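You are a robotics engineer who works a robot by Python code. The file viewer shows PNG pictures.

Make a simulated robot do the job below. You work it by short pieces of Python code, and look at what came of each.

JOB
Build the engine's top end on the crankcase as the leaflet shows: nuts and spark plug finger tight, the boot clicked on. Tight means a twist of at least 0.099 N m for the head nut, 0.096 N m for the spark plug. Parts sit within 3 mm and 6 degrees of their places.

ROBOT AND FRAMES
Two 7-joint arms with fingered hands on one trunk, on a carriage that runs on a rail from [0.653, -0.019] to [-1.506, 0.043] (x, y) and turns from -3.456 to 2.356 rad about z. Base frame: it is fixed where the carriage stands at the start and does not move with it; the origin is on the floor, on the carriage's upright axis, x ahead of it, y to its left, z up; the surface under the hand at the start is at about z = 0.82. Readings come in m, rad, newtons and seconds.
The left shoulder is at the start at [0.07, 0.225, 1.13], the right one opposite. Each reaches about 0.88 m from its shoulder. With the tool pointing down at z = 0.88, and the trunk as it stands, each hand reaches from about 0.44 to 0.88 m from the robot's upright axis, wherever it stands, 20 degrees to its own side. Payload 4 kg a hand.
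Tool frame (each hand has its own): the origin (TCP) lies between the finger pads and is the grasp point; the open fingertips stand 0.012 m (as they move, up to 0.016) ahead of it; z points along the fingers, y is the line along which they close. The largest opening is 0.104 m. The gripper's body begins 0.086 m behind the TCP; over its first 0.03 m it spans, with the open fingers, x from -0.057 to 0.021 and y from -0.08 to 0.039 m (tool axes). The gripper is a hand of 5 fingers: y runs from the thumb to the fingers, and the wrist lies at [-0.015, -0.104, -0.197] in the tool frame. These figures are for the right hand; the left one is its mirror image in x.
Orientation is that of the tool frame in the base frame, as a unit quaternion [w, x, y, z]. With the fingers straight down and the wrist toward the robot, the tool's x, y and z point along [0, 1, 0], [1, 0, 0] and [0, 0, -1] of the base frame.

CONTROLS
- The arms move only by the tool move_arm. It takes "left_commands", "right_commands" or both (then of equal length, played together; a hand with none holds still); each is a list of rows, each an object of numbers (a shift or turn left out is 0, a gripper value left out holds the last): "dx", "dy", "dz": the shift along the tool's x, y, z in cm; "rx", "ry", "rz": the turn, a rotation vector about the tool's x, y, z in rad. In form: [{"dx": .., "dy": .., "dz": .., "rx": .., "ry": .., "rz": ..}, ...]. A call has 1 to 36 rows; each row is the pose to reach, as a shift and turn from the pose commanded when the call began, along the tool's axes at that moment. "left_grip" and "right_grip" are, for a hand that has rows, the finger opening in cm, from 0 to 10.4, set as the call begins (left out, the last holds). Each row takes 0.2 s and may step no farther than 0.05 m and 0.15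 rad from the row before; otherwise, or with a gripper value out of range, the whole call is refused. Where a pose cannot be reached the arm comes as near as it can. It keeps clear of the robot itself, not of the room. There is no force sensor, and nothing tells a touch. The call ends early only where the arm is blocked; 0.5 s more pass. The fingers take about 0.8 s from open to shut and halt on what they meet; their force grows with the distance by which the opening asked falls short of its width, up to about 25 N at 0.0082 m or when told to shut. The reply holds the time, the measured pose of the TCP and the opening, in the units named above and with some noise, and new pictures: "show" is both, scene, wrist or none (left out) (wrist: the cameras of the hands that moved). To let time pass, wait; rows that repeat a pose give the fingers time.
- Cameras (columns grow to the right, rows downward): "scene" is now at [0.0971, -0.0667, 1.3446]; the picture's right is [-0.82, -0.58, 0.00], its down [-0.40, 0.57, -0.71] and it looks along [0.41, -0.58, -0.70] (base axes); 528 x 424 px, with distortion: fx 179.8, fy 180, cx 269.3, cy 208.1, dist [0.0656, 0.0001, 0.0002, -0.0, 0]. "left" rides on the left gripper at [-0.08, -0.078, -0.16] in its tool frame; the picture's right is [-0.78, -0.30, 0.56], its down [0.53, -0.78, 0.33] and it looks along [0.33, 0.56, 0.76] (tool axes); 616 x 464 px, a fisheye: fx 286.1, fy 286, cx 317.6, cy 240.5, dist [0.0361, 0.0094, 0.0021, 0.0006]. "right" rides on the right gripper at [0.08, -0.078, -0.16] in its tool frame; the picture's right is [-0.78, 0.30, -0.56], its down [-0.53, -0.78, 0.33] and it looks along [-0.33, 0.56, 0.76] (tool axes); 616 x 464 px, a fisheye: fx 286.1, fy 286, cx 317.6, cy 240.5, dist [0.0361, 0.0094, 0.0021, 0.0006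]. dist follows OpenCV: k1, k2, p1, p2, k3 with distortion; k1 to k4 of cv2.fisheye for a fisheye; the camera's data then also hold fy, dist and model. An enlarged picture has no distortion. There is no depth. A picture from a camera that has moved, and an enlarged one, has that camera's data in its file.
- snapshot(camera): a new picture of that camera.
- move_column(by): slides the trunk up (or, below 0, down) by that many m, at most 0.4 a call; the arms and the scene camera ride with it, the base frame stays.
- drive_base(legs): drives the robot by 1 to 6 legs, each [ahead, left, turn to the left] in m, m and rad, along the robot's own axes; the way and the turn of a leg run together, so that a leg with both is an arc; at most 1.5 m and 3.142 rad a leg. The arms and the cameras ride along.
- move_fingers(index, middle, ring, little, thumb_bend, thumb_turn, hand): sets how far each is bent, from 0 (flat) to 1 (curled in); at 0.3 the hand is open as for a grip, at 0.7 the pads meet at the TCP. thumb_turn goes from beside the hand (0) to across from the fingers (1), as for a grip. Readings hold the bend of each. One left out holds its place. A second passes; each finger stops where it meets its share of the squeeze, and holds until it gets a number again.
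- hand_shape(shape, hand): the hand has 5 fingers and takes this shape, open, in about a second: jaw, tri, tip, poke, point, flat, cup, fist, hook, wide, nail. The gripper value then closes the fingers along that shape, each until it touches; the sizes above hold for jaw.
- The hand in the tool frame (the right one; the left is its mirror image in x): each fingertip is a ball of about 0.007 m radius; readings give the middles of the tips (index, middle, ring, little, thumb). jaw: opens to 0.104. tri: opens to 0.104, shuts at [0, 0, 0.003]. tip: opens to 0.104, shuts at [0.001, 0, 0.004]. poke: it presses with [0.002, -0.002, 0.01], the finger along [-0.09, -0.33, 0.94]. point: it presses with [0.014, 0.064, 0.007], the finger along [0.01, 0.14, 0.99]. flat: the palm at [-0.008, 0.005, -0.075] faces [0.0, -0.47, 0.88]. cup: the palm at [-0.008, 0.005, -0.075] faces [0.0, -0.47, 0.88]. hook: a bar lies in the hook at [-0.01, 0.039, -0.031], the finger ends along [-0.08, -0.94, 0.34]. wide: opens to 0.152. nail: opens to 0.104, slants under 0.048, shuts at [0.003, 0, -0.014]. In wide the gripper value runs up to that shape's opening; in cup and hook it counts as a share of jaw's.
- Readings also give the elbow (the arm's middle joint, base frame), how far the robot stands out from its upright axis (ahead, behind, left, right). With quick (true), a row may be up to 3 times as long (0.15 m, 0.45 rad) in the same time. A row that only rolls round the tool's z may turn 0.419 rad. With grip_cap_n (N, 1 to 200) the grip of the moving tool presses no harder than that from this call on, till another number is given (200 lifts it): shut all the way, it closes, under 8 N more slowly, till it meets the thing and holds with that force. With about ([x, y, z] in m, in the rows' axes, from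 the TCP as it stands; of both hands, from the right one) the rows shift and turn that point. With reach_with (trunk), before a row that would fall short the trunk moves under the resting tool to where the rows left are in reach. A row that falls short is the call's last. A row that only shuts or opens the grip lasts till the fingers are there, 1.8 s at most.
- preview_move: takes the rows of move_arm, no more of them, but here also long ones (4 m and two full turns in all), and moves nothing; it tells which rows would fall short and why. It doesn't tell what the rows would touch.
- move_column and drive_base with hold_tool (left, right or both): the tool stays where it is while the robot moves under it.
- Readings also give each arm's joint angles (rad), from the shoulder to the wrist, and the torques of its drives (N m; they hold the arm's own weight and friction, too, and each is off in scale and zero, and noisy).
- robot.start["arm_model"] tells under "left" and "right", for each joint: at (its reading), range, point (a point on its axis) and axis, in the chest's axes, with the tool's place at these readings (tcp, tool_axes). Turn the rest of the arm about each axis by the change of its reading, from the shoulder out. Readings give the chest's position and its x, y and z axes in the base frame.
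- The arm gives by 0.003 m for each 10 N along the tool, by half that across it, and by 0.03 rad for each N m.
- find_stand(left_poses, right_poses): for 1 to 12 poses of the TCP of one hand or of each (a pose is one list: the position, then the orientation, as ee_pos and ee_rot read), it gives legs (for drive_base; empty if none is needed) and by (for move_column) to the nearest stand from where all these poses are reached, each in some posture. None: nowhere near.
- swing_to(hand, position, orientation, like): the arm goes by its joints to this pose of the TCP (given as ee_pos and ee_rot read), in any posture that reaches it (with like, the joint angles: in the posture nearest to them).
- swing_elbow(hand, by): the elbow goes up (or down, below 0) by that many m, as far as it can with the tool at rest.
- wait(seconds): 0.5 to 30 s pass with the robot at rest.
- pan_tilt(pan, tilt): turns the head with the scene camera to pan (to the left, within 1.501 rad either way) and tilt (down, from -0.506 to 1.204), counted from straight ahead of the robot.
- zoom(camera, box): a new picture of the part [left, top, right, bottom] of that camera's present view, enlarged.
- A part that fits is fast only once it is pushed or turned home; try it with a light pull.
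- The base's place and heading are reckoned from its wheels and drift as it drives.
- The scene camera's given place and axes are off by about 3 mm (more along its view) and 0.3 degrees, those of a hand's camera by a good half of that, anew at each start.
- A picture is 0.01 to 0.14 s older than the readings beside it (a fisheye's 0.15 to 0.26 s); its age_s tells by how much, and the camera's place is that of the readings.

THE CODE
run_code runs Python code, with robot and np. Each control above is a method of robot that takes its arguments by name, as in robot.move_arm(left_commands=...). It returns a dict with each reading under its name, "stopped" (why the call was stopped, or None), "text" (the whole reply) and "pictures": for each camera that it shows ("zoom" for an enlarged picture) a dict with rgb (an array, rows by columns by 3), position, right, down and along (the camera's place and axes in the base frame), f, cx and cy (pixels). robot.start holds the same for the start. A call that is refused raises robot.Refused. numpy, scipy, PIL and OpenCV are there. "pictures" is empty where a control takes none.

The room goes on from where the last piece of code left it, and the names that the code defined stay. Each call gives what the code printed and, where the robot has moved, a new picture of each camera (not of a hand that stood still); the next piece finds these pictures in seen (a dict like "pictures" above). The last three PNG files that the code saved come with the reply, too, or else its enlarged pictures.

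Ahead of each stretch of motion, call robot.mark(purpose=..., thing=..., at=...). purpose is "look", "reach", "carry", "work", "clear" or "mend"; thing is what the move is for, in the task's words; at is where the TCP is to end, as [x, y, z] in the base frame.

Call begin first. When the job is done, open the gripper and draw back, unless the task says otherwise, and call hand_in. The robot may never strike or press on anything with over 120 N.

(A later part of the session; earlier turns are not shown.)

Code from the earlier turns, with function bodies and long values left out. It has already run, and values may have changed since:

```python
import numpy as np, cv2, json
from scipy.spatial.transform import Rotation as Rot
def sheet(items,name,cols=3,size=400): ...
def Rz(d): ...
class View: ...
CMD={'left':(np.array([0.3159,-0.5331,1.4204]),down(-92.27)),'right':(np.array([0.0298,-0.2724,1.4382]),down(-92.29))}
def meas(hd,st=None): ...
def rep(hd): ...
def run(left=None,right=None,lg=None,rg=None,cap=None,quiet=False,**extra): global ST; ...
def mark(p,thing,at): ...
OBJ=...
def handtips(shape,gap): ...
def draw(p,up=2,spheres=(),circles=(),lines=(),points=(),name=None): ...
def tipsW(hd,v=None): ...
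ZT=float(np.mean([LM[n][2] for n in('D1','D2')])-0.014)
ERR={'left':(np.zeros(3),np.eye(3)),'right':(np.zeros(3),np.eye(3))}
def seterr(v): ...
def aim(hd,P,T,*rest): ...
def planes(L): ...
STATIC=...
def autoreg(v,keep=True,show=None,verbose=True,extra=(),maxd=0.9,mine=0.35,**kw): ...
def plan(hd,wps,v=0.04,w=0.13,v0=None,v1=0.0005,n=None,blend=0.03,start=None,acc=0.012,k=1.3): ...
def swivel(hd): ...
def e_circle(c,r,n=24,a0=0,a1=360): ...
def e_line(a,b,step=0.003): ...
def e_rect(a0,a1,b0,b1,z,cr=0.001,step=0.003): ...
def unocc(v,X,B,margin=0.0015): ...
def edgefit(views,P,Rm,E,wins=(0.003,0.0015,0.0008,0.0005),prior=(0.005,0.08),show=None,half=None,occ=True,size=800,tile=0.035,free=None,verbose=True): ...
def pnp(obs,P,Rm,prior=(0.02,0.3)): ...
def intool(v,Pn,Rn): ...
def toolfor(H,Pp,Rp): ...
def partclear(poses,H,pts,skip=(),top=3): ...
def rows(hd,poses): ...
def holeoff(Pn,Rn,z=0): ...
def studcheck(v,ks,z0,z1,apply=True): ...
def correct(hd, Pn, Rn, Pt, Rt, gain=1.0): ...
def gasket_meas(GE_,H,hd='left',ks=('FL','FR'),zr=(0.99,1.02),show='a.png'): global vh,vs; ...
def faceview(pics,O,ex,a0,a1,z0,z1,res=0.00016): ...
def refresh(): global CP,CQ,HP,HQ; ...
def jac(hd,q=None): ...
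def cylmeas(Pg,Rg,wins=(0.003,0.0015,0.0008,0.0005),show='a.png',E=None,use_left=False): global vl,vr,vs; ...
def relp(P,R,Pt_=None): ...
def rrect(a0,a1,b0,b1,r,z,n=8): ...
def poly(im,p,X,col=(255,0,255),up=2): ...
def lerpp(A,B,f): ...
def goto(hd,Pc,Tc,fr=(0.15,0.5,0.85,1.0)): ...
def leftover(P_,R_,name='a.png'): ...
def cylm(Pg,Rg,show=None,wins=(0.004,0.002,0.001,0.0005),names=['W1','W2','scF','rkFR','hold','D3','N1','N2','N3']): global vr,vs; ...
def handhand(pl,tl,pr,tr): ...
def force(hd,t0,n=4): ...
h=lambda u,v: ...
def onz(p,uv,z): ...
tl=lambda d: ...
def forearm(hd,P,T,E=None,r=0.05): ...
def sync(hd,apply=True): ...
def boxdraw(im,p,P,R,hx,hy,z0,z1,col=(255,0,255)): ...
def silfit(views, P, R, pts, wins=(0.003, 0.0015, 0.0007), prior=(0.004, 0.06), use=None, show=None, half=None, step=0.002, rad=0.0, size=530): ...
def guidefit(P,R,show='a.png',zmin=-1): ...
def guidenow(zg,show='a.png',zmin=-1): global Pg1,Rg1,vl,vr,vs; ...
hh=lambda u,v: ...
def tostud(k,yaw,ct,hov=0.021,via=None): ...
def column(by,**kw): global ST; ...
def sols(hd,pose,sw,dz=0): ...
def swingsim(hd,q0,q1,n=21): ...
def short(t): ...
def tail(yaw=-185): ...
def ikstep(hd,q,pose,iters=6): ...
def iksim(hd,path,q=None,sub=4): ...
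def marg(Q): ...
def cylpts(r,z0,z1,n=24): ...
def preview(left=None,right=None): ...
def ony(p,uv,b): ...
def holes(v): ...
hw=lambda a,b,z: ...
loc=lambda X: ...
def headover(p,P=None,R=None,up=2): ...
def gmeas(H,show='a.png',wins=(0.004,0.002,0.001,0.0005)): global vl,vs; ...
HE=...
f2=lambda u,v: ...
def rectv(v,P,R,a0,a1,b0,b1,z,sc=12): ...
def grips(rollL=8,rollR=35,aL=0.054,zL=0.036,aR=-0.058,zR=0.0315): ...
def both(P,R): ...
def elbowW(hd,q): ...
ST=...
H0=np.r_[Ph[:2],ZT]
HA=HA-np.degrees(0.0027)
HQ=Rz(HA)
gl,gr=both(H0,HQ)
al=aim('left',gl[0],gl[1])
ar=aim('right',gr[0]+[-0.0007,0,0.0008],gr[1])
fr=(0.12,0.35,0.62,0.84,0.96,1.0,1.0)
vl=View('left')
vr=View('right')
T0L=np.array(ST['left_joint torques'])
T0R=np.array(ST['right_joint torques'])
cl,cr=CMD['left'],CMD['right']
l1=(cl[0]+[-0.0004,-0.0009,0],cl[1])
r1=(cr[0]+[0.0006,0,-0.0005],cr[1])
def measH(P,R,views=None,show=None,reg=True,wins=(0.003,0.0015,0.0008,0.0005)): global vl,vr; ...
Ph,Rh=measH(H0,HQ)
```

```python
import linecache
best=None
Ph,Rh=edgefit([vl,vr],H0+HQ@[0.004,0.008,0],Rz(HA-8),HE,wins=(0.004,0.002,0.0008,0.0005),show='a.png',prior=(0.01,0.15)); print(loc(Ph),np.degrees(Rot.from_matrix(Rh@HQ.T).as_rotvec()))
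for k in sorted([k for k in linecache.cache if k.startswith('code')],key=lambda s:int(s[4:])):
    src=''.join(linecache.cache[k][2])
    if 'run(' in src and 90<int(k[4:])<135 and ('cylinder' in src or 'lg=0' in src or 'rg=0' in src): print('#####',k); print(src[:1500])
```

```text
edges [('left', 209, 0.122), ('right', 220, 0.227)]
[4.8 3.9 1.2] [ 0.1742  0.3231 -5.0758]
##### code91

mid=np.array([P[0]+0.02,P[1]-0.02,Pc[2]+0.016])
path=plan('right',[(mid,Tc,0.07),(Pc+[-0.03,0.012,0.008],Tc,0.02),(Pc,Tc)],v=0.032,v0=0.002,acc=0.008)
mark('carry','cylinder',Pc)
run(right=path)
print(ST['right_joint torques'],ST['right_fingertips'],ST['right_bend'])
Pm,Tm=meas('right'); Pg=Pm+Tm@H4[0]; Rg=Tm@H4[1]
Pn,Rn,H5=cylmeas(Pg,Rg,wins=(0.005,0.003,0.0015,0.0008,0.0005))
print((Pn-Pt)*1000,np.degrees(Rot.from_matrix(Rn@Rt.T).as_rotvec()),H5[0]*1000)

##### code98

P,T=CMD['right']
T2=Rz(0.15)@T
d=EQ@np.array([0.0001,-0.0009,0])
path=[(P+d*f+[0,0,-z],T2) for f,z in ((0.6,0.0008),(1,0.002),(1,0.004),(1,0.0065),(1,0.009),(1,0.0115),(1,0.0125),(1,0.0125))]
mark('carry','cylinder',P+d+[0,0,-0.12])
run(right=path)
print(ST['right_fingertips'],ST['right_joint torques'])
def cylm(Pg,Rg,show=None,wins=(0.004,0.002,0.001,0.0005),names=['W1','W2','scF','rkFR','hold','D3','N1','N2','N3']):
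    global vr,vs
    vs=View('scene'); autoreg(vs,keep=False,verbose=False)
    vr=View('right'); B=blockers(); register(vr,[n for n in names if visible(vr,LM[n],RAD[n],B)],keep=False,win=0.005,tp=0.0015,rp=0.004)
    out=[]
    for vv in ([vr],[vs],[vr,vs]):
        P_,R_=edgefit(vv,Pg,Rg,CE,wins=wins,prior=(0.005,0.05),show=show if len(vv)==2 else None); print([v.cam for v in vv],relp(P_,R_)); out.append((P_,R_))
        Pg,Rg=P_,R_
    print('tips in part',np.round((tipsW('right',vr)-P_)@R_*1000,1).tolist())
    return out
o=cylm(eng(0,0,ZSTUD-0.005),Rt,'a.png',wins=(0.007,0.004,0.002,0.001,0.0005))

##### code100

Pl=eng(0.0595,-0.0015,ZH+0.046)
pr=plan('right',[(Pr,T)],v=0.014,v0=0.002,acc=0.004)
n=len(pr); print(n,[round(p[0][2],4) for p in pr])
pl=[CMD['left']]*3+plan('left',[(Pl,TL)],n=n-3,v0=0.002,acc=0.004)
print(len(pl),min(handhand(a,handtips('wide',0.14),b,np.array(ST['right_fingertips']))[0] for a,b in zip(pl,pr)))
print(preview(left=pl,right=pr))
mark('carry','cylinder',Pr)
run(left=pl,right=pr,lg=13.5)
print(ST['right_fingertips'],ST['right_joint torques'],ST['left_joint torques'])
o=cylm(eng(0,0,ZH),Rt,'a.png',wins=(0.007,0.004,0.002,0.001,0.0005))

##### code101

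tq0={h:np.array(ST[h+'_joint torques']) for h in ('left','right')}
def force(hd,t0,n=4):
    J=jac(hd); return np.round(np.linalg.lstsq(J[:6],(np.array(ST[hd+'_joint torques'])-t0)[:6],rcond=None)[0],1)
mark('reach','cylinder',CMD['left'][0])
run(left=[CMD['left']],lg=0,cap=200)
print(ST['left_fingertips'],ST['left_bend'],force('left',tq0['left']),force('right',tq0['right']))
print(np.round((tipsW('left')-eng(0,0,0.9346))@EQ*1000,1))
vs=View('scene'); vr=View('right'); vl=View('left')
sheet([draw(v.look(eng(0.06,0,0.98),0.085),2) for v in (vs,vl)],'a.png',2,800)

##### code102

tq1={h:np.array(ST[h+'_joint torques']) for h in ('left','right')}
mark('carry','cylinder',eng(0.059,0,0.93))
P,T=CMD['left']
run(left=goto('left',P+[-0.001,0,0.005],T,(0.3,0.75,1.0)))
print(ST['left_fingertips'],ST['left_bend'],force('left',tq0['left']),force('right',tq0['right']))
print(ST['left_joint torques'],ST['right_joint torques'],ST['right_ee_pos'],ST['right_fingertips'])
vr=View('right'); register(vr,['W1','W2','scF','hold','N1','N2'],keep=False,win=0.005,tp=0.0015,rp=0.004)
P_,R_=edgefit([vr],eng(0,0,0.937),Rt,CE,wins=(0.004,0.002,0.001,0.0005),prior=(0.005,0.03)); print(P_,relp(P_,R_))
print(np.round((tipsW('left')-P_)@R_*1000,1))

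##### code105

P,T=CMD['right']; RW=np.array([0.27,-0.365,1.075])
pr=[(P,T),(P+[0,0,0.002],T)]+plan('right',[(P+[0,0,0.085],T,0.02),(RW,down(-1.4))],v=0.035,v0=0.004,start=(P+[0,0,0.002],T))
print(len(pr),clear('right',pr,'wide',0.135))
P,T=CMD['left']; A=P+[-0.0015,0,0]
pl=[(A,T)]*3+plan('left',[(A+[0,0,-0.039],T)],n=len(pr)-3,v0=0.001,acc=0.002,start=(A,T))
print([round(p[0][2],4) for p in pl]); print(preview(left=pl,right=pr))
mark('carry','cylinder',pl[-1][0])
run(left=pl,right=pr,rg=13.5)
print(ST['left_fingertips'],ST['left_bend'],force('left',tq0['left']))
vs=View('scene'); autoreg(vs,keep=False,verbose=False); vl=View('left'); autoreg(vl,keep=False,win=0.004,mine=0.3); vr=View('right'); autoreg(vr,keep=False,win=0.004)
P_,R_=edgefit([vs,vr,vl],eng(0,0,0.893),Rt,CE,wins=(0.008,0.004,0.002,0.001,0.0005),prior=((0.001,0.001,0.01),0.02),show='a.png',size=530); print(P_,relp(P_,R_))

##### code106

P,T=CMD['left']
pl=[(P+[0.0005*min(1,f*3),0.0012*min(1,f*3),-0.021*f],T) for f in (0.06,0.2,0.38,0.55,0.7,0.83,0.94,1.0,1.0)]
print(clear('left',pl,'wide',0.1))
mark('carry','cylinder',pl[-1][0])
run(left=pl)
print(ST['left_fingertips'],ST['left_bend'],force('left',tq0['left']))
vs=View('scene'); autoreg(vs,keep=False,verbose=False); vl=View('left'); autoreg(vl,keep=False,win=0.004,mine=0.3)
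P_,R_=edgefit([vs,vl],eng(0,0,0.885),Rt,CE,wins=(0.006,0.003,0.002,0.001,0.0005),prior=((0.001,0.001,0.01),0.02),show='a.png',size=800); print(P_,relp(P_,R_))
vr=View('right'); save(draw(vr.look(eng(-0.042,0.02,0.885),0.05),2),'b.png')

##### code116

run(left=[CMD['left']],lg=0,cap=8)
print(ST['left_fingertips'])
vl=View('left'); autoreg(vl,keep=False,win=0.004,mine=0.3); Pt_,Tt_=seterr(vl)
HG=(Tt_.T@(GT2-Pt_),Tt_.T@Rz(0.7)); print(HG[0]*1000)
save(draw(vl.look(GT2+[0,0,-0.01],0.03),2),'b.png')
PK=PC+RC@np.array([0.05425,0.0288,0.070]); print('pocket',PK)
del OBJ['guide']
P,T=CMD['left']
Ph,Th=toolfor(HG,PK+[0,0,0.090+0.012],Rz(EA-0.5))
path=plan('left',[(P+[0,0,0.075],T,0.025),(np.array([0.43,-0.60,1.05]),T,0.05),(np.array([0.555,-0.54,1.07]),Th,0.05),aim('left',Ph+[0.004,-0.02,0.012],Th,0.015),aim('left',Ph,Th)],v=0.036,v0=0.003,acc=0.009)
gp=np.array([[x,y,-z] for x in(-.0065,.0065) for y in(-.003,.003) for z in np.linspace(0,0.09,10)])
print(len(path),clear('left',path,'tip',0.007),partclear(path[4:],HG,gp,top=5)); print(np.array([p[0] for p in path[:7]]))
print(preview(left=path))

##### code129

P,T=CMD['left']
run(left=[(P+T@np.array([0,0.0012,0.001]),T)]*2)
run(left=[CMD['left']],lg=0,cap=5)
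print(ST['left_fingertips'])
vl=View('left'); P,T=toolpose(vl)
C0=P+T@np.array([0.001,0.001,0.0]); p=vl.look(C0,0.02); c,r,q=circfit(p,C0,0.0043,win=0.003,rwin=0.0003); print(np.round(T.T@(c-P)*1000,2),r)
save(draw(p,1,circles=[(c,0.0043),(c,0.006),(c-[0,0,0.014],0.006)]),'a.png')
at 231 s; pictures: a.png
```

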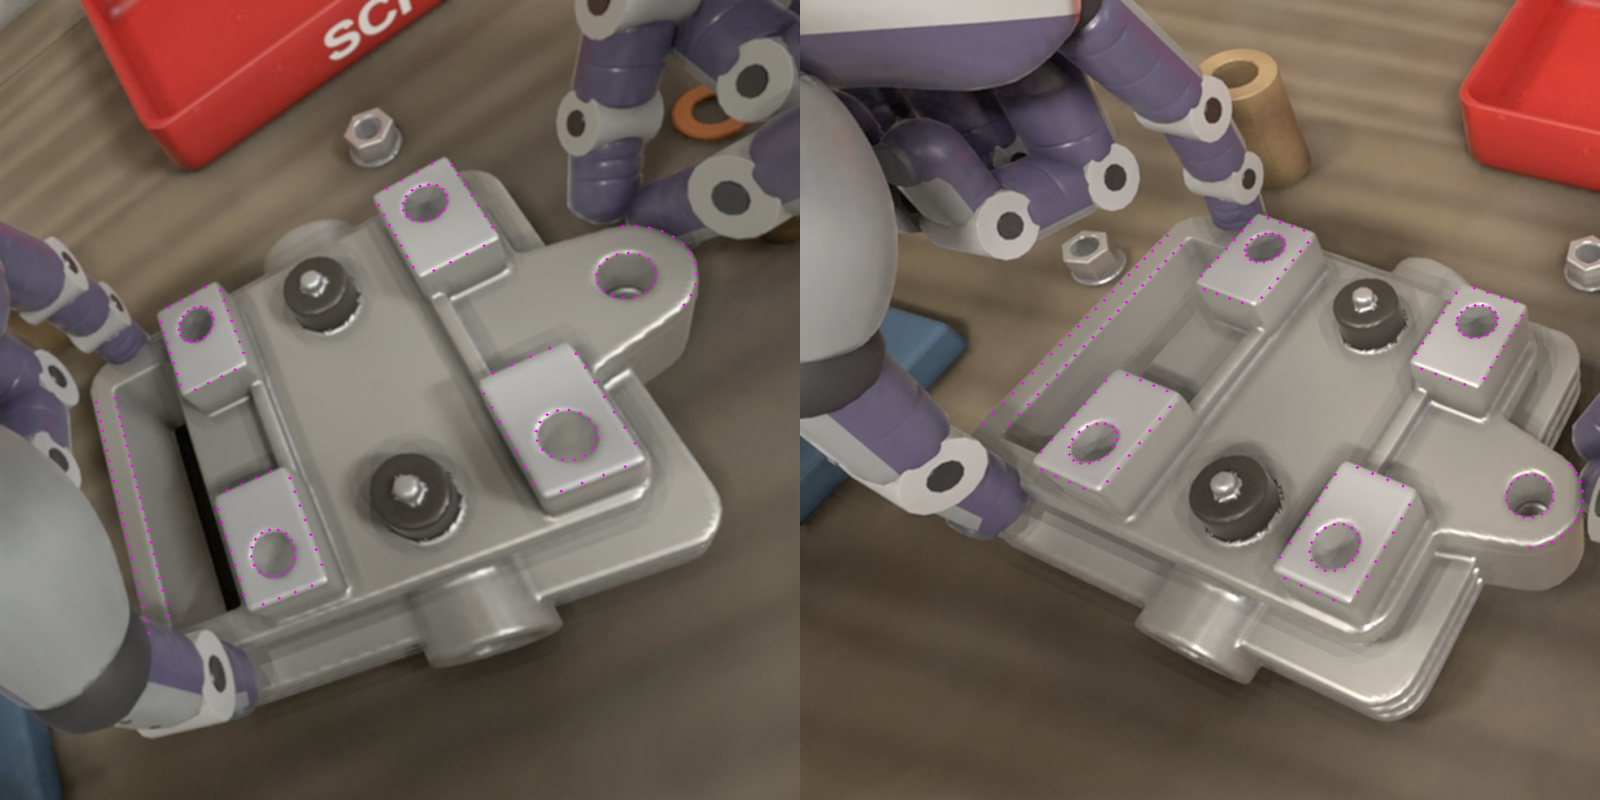

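```python
def inhead(v,P,R,wins=(0.002,0.001,0.0005)):
    P_,R_=edgefit([v],P,R,HE,wins=wins,prior=(0.005,0.05)); print(v.cam,'tips in head',np.round((tipsW(v.cam,v)[[0,4]]-P_)@R_*1000,1).tolist(),loc(P_),np.round(np.degrees(Rot.from_matrix(R_@HQ.T).as_rotvec()),2)); return P_,R_
for v in (vl,vr): inhead(v,Ph,Rh)
print(force('left',T0L),force('right',T0R),ST['left_bend'],ST['right_bend'])
W=lambda a,b,z: Ph+Rh@np.array([a,b,z])
vs=View('scene')
sheet([draw(vr.look(W(0.056,0.046,0.038),0.022),1),draw(vr.look(W(0.056,-0.046,0.04),0.03),1),draw(vl.look(W(0.056,0.046,0.04),0.022),1),draw(vl.look(W(0.056,-0.046,0.04),0.028),1)],'a.png',2,700)
```

```text
edges [('left', 208, 0.085)]
left tips in head [[57.2, -44.4, 36.2], [56.9, 46.7, 37.3]] [4.7 4.1 1.4] [-0.04  0.37 -4.94]
edges [('right', 220, 0.121)]
right tips in head [[-67.0, -14.1, 37.2], [-75.6, -12.6, 34.6]] [5.2 3.1 0.4] [ 0.06  0.29 -5.13]
[ 5.1 -7.8 -4.5] [-1.8  5.4 -1. ] [0.4, 1.0, 1.0, 1.0, 0.44, 1.0] [0.72, 1.0, 1.0, 1.0, 0.69, 1.0]
at 231 s; pictures: a.png
```

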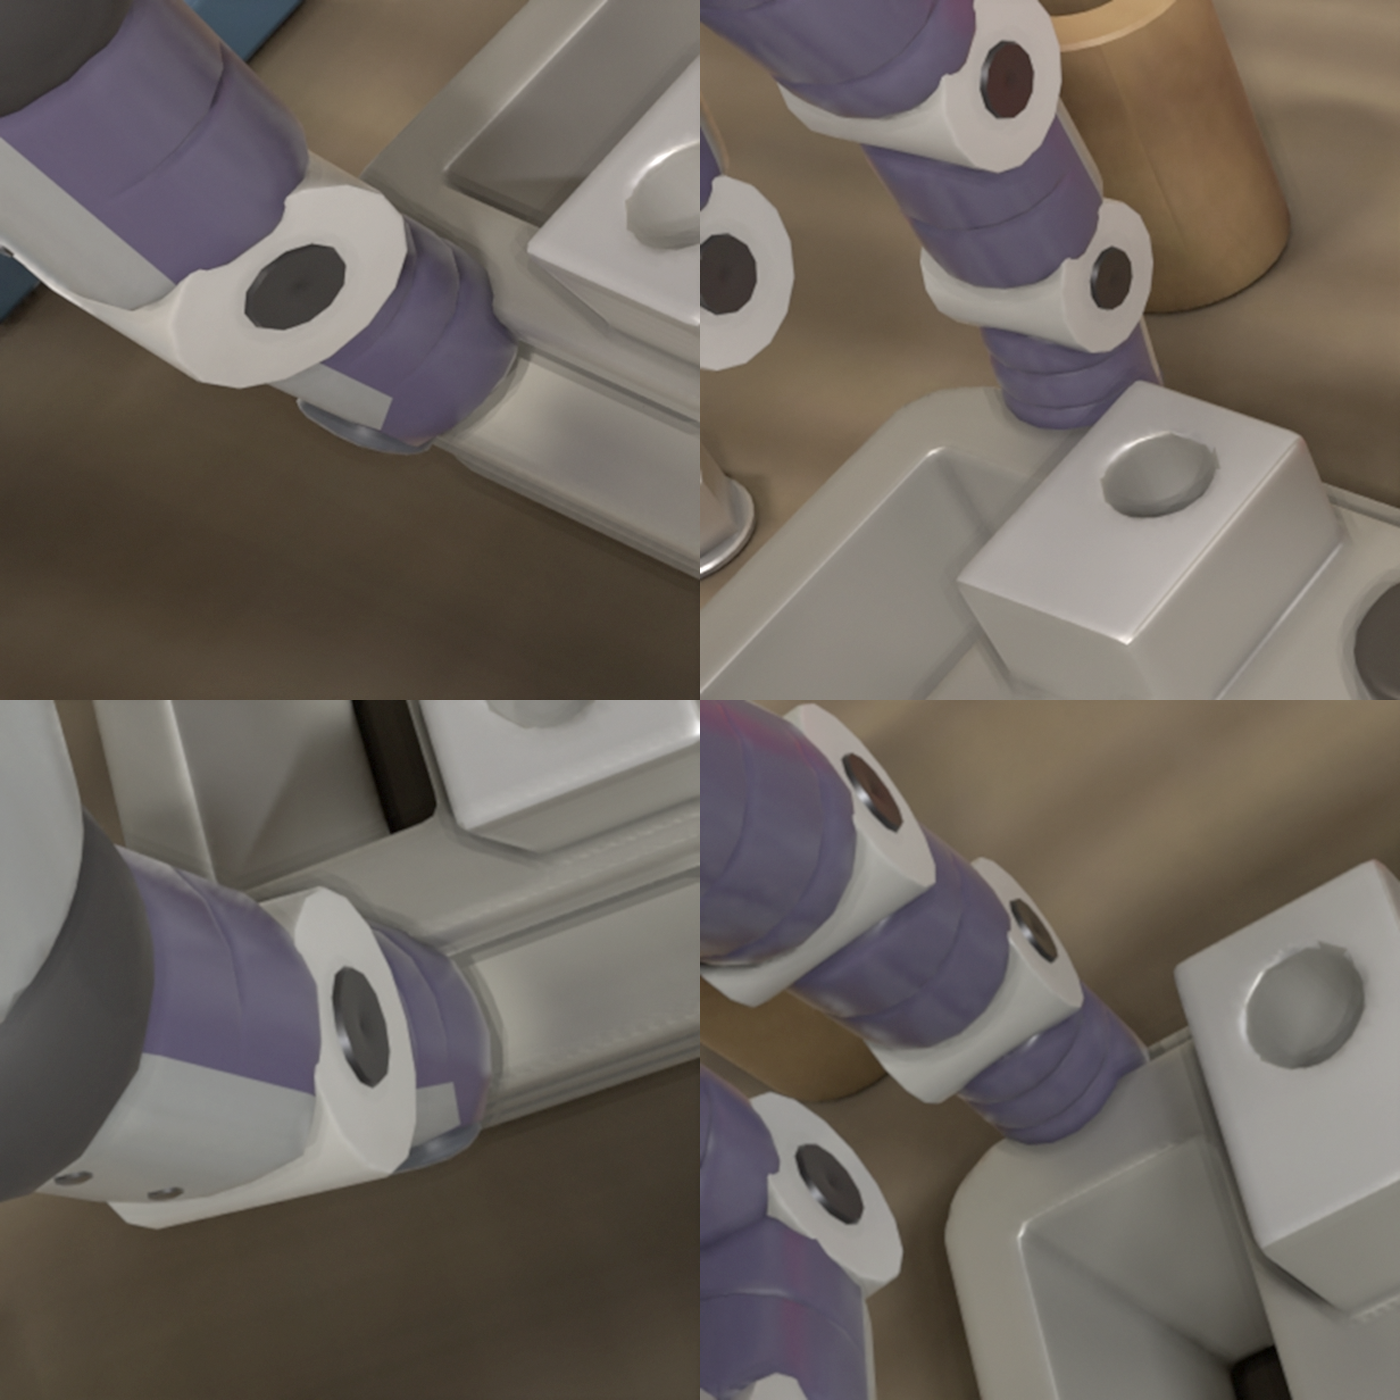

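```python
P_,R_=inhead(vr,Ph,Rh); seterr(vr)
H00,HQ00=H0.copy(),HQ.copy()
H0=np.r_[P_[:2],ZT]; HA=float(np.degrees(np.arctan2(R_[1,0],R_[0,0]))); HQ=Rz(HA); print(H0,HA)
_,GR=grips(5,35,aR=-0.058,zR=0.0305); gr=(H0+HQ@GR[0],HQ@GR[1]); ar=aim('right',*gr)
cr=CMD['right']; back=(cr[0]+HQ@[-0.012,0.001,0.002],cr[1])
p1=goto('right',*back,(0.4,0.85,1.0))
mid=(ar[0]+HQ@[-0.017,0,0.003],ar[1])
p2=plan('right',[(*mid,0.008),ar],v=0.008,v0=0.004,start=back,acc=0.004,k=1.5); p2+=[p2[-1]]
print(len(p2),[loc(p[0]).tolist() for p in p1+p2]); print(handhand(meas('left'),np.array(ST['left_fingertips'])*[-1,1,1],ar,handtips('tip',.04)))
Q,wv=iksim('right',p1+p2); print(wv,np.round(Q[-1],2)); print(short(preview(right=p1+p2)))
```

```text
edges [('right', 220, 0.108)]
right tips in head [[-67.1, -14.1, 37.4], [-75.7, -12.6, 34.7]] [5.3 3.1 0.4] [ 0.07  0.18 -5.12]
right true [ 0.2187 -0.5181  0.8551] err mm [-3.82 -1.43  2.57] rot [-0.2 -0.7 -4.9]
[ 0.2885 -0.5149  0.8191] -6.720381881340421
6 [[-70.1, -9.1, 34.2], [-75.5, -8.6, 35.1], [-77.3, -8.5, 35.4], [-75.7, -3.1, 34.5], [-70.0, 1.5, 32.9], [-62.7, 1.9, 31.6], [-58.6, 1.9, 30.8], [-57.5, 1.9, 30.6], [-57.5, 1.9, 30.6]]
(np.float64(17.4), 'camera', 'camera')
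0.0 [ 0.26  0.75 -0.9   1.61  0.48 -0.39  1.14]
every row is in reach
at 231 s; pictures: scene, 3321_zoom.png, 3322_zoom.png, 3323_zoom.png
```

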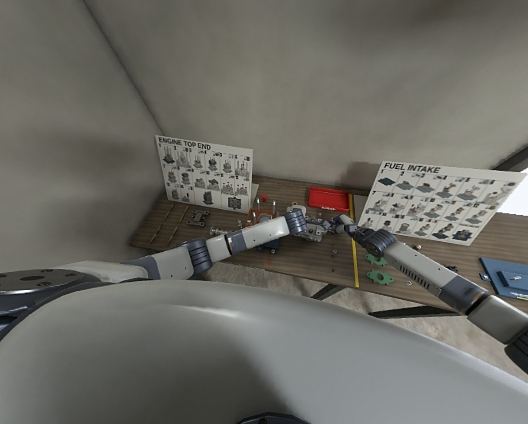

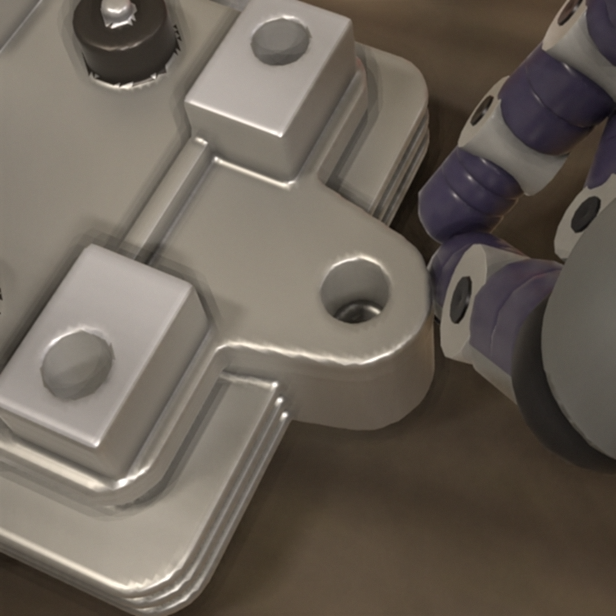

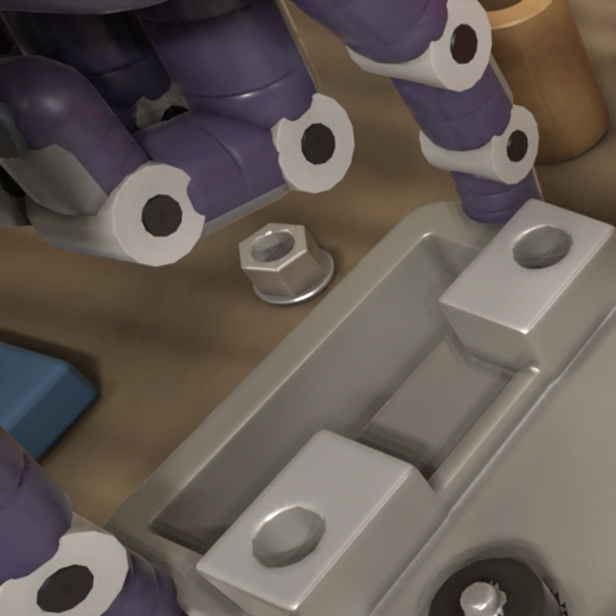

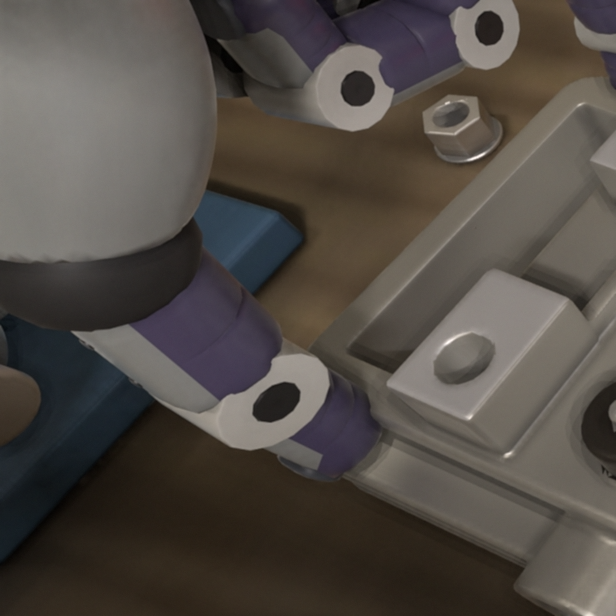

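```python
ERR['right']=(np.array([-0.0005,0.0004,0.0010]),Rot.from_rotvec([0.002,-0.001,0]).as_matrix())
gr=(H0+HQ@GR[0],Rz(-4)@GR[1]); ar=aim('right',*gr)
back=(cr[0]+HQ@[-0.013,0.001,0.002],cr[1])
p1=goto('right',*back,(0.4,0.85,1.0))
mid=(ar[0]+HQ@[-0.016,0,0.003],ar[1])
p2=[lerpp(back,mid,0.3),lerpp(back,mid,0.75)]+[lerpp(mid,ar,f) for f in (0.1,0.45,0.8,0.96,1,1)]
mark('mend','cylinder head',gr[0])
run(right=p1); run(right=p2,rg=4.0)
vr=View('right'); autoreg(vr,keep=False,win=.004,mine=.3); inhead(vr,H0,HQ); vl=View('left'); inhead(vl,H0,HQ); print(ST['left_fingertips'])
T0R=np.array(ST['right_joint torques'])
```

```text
t 232.3
right at [ 0.2094 -0.5159  0.8558] err mm [-0.3 -1.8  1.3] rot mrad [-2.4 -4.  -4.7] gap 0.0027 q [0.442, 0.85, -1.115, 1.555, 0.731, -0.264, 1.011] elbow [-0.0755, -0.1723, 1.1566] chest z 1.369
  > right joints allow a turn about the tool's z of: [3.316, -0.175]
t 234.5
right at [ 0.2292 -0.507   0.8521] err mm [0.9 1.1 0.8] rot mrad [ 3.9 -2.1 -3. ] gap 0.0375 q [0.326, 0.784, -0.977, 1.595, 0.574, -0.354, 1.087] elbow [-0.0598, -0.1518, 1.132] chest z 1.3689
  > right joints allow a turn about the tool's z of: [3.142, -5.585]
right reg [-1.24 -0.56  0.21  0.36 -0.24 -2.37] {'W1': 0.17, 'W2': 0.04, 'scF': 0.12, 'N1': 0.05, 'N2': 0.06, 'N3': 0.04, 'N4': 0.06}
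edges [('right', 147, 0.219)]
right tips in head [[-55.8, -25.8, 30.2], [-60.6, 25.5, 34.7]] [-0.5 -5.1 -2.7] [-4.46  0.65 -1.32]
edges [('left', 130, 0.251)]
left tips in head [[58.0, -42.9, 36.5], [49.2, 49.3, 38.7]] [-2.2 -1.2 -0.4] [-1.37  1.06 -0.97]
[[0.0004, 0.0456, 0.0037], [0.0093, -0.0018, -0.0591], [0.025, -0.0054, -0.0656], [0.0373, -0.0063, -0.0702], [0.001, -0.0471, 0.0032]]
at 234 s; pictures: scene, right, 3348_zoom.png, 3349_zoom.png, 3350_zoom.png
```

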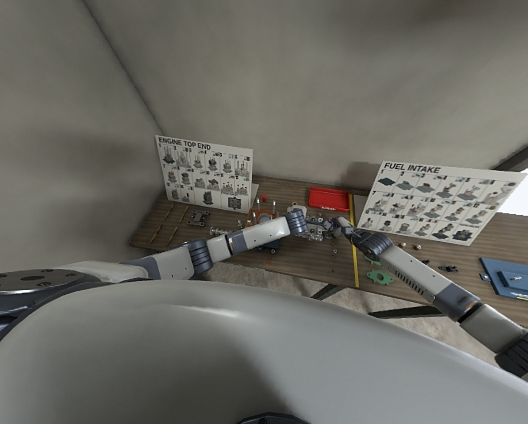

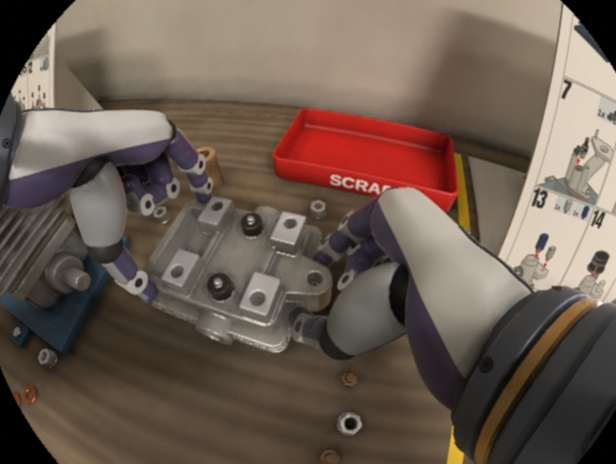

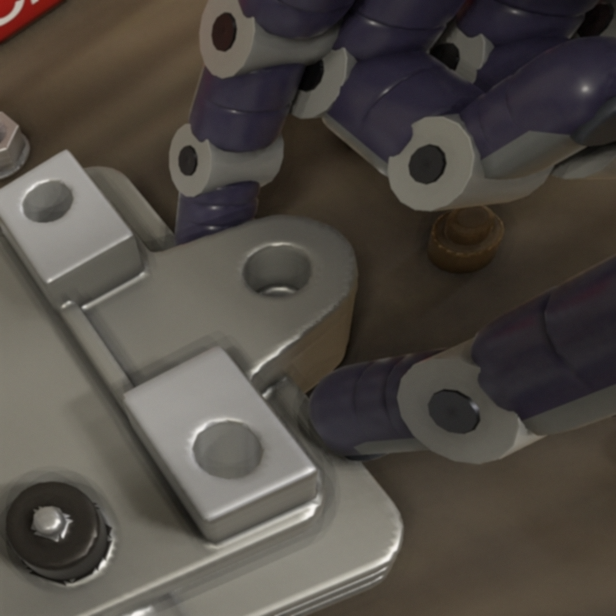

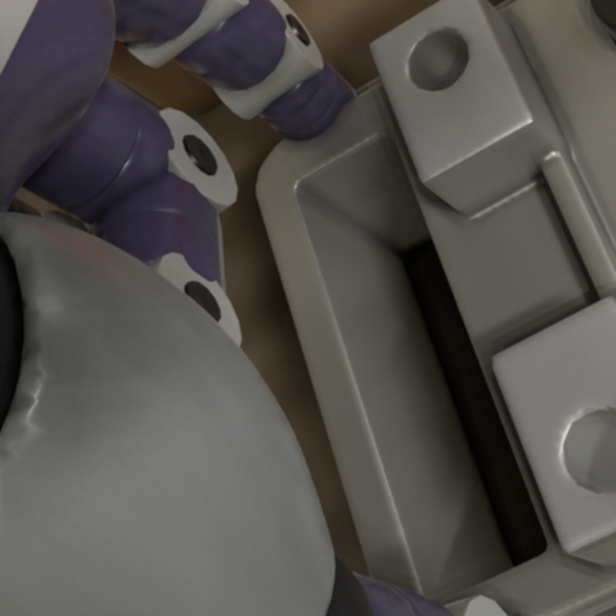

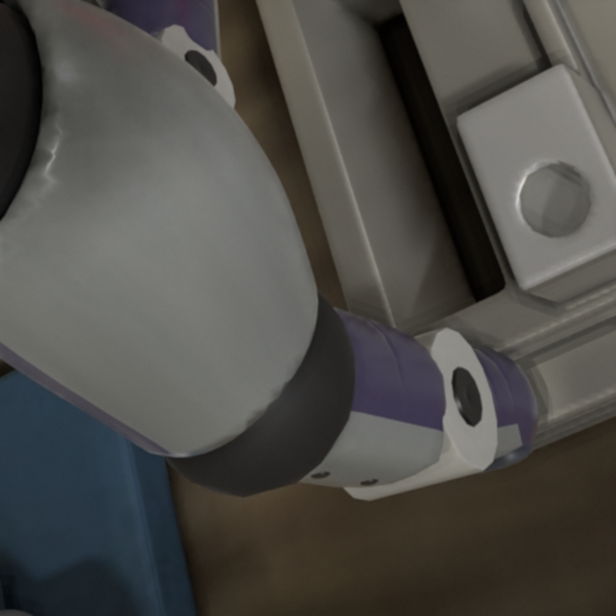

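```python
P_,R_=edgefit([vl],H00+[0.001,0.001,0],Rz(-2.2),HE,wins=(0.004,0.002,0.001,0.0005),prior=(0.005,0.08))
P_,R_=inhead(vl,P_,R_); P_,R_=inhead(vr,*edgefit([vr],P_,R_,HE,wins=(0.004,0.002,0.001),prior=(0.005,0.08)))
print((P_-H00)*1000,np.degrees(Rot.from_matrix(R_@HQ00.T).as_rotvec()))
H0=np.r_[P_[:2],ZT]; HA=float(np.degrees(np.arctan2(R_[1,0],R_[0,0]))); HQ=Rz(HA); print(H0,HA)
rep('left'); print(force('left',T0L)); print(ST['right_fingertips'])
sheet([draw(vr.look(hw(-0.055,0,0.034),0.04),1),draw(vl.look(hw(-0.055,0,0.036),0.04),1)],'a.png',2,800)
```

```text
edges [('left', 207, 0.101)]
edges [('left', 207, 0.099)]
left tips in head [[56.5, -45.9, 35.9], [55.7, 46.8, 36.3]] [-4.  -2.4  0.5] [-0.34  0.26  3.9 ]
edges [('right', 219, 0.141)]
edges [('right', 219, 0.117)]
right tips in head [[-55.0, -20.2, 29.4], [-54.9, 31.5, 29.9]] [-3.3 -3.1  0.2] [-0.12 -0.13  4.07]
[1.8227 0.2623 0.2307] [-0.1167 -0.1396 -1.0559]
[ 0.2849 -0.5176  0.8191] -2.6513362224493497
left at [ 0.3398 -0.5212  0.8595] err mm [-0.   0.1  0. ] rot mrad [-1.   1.4 -1.3] gap 0.0744 q [0.461, 0.15, -1.073, 1.471, -0.073, -1.192, 1.155] elbow [0.6486, -0.2518, 1.0685] chest z 1.3689
[ 6.1 -7.  -5. ]
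[[0.0005, 0.0264, 0.0044], [-0.0079, -0.004, -0.048], [-0.0252, -0.0071, -0.0562], [-0.036, -0.0082, -0.0625], [-0.0002, -0.0253, 0.0035]]
at 234 s; pictures: a.png
```

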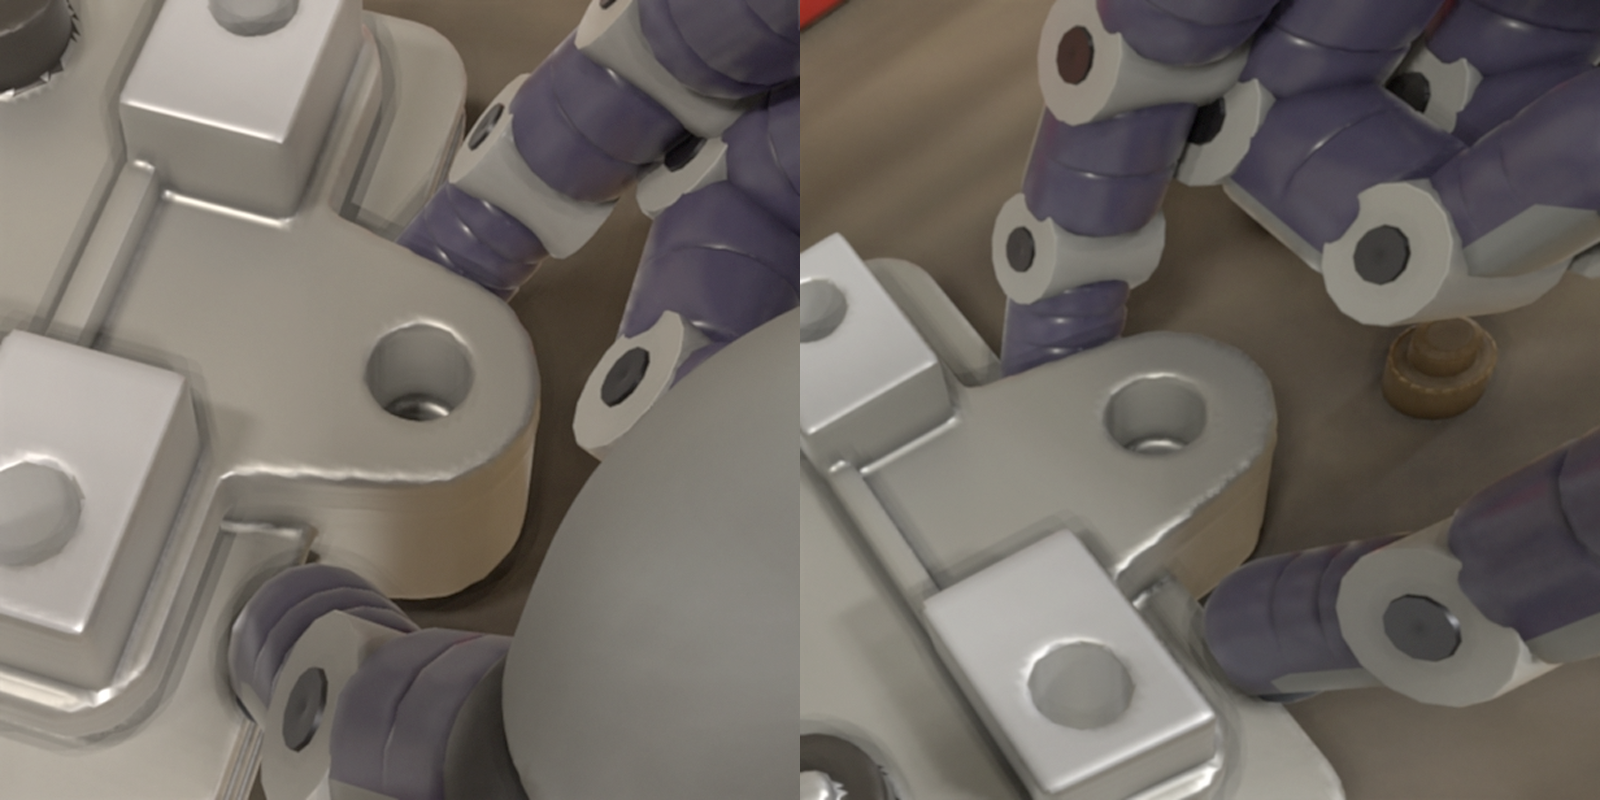

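```python
cr=CMD['right']; d=HQ@np.array([0.0003,-0.0042,0.0012])
run(right=goto('right',cr[0]+d,Rz(0.7)@cr[1],(0.5,0.9,1.0)))
run(right=[CMD['right']],rg=0,cap=12)
print(ST['right_fingertips'],ST['right_bend'])
vr=View('right'); autoreg(vr,keep=False,win=.004,mine=.3); P_,R_=inhead(vr,H0,HQ); vl=View('left'); inhead(vl,H0,HQ)
sheet([draw(vr.look(hw(-0.055,0,0.034),0.04),1),draw(vl.look(hw(-0.055,0,0.036),0.04),1)],'a.png',2,800)
```

```text
t 235.4
right at [ 0.2283 -0.5126  0.8516] err mm [-0.1 -0.3 -0.9] rot mrad [ 4.8 -0.1 -4.5] gap 0.0396 q [0.356, 0.789, -1.005, 1.581, 0.609, -0.344, 1.068] elbow [-0.0605, -0.1621, 1.1371] chest z 1.3689
  > right joints allow a turn about the tool's z of: [3.142, -5.585]
t 237.2
right at [ 0.2289 -0.5121  0.8516] err mm [ 0.5  0.2 -0.9] rot mrad [ 4.8 -2.1 -4.5] gap 0.0243 q [0.356, 0.787, -1.004, 1.58, 0.607, -0.344, 1.07] elbow [-0.0605, -0.1621, 1.1371] chest z 1.3687
  > right joints allow a turn about the tool's z of: [3.142, -5.585]
[[0.0002, 0.0201, 0.0043], [-0.008, -0.003, -0.0529], [-0.0256, -0.007, -0.0606], [-0.0361, -0.0078, -0.0659], [0.0008, -0.0158, 0.002]] [0.59, 0.97, 0.99, 1.0, 0.62, 1.0]
right reg [-0.28  0.01 -1.24  0.11 -0.47  0.26] {'W1': 0.09, 'W2': 0.05, 'scF': 0.18, 'N1': 0.07, 'N2': 0.09, 'N3': 0.08, 'N4': 0.07}
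edges [('right', 212, 0.107)]
right tips in head [[-54.3, -17.7, 30.1], [-54.6, 18.2, 32.5]] [0.1 0.1 0.2] [ 0.   -0.11 -0.08]
edges [('left', 204, 0.084)]
left tips in head [[56.5, -45.8, 35.8], [55.8, 46.9, 36.0]] [-0.8  0.8  0.6] [-0.21  0.2  -0.2 ]
at 237 s; pictures: scene, right, a.png
```

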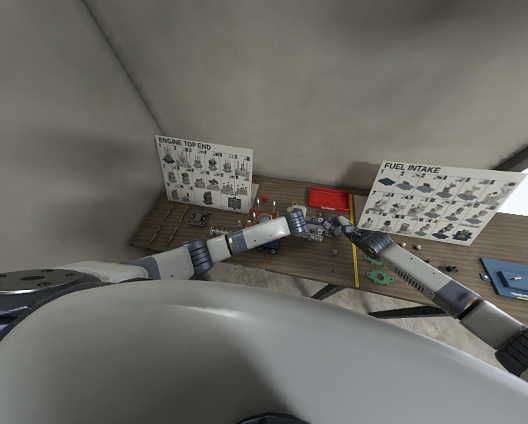

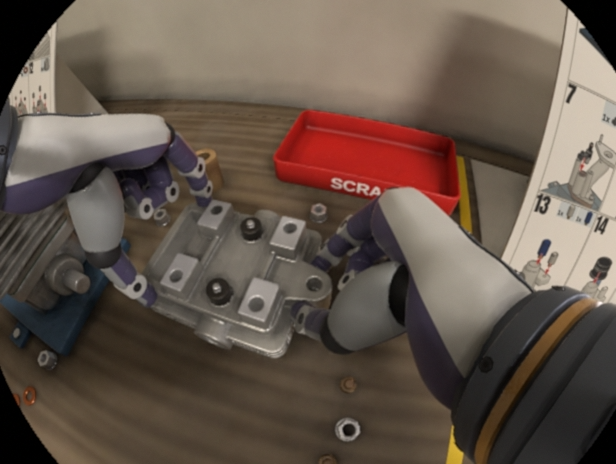

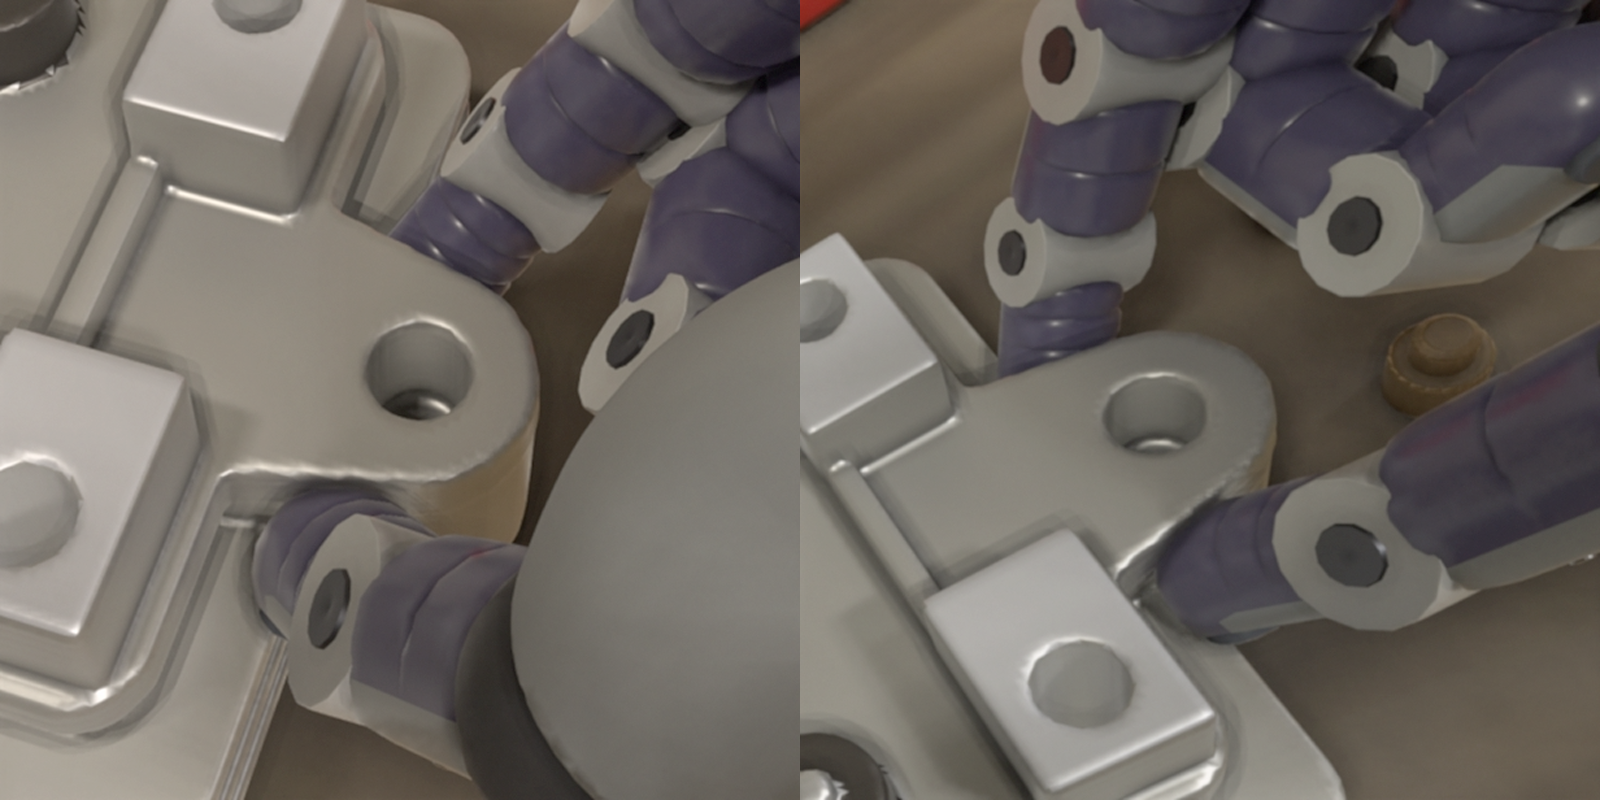

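```python
cl,cr=CMD['left'],CMD['right']
mark('carry','cylinder head',cr[0]+[0,0,0.014])
zs=(0.0015,0.005,0.010,0.013,0.014,0.014)
run(left=[(cl[0]+[-0.0005*min(1,i+1),0,z],cl[1]) for i,z in enumerate(zs)],right=[(cr[0]+[0.001,0,z],cr[1]) for z in zs])
for k in ('head','headtop','headport'): OBJ.pop(k,None)
def head2(Pg,Rg,wins=(0.004,0.002,0.001,0.0005),reg=True):
    global vl,vr
    vr=View('right'); vl=View('left'); out=[]
    for v in (vr,vl):
        if reg:
            try: autoreg(v,keep=False,win=.004,mine=.3)
            except Exception as e: print('noreg',v.cam)
        out.append(inhead(v,Pg,Rg,wins))
    return out
o=head2(H0+[0,0,0.011],HQ); print(force('left',T0L),force('right',T0R),ST['right_fingertips'][0],ST['right_fingertips'][4],ST['left_fingertips'][0],ST['left_fingertips'][4])
```

```text
t 238.7
left at [ 0.3393 -0.5215  0.87  ] err mm [-0.  -0.2 -3.5] rot mrad [ 2.9 -2.6 -1.4] gap 0.0745 q [0.466, 0.154, -1.065, 1.506, -0.061, -1.229, 1.141] elbow [0.651, -0.253, 1.0704] chest z 1.3686
right at [ 0.2291 -0.5128  0.8646] err mm [-0.3 -0.5 -1.9] rot mrad [ 6.7  0.4 -3.8] gap 0.0238 q [0.353, 0.803, -0.986, 1.625, 0.604, -0.382, 1.082] elbow [-0.0657, -0.1588, 1.1381] chest z 1.3686
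  > left joints allow a turn about the tool's z of: [2.793, -0.698]
  > right joints allow a turn about the tool's z of: [2.967, -5.585]
right reg [-1.03 -0.47 -1.12  1.39 -1.07 -0.67] {'W1': 0.16, 'W2': 0.05, 'scF': 0.21, 'N1': 0.04, 'N2': 0.06, 'N3': 0.15, 'N4': 0.09}
edges [('right', 211, 0.105)]
right tips in head [[-54.0, -17.9, 30.5], [-54.4, 18.0, 32.8]] [-0.5  0.5 11.6] [ 0.37  0.47 -0.16]
left reg [-0.05 -0.16 -1.4  -0.07  0.   -0.38] {'W4': 0.14, 'N3': 0.03, 'N4': 0.06}
edges [('left', 202, 0.088)]
left tips in head [[56.4, -45.9, 36.2], [55.5, 46.8, 36.3]] [-0.9  0.2 11.3] [ 0.16  0.72 -0.21]
[ 4.2 -6.5  1.6] [0.8 1.9 4.3] [0.0002, 0.0201, 0.0043] [0.0008, -0.0158, 0.002] [0.0004, 0.0456, 0.0037] [0.001, -0.0471, 0.0032]
at 239 s; pictures: scene, right, left, 3434_zoom.png, 3435_zoom.png, 3436_zoom.png
```

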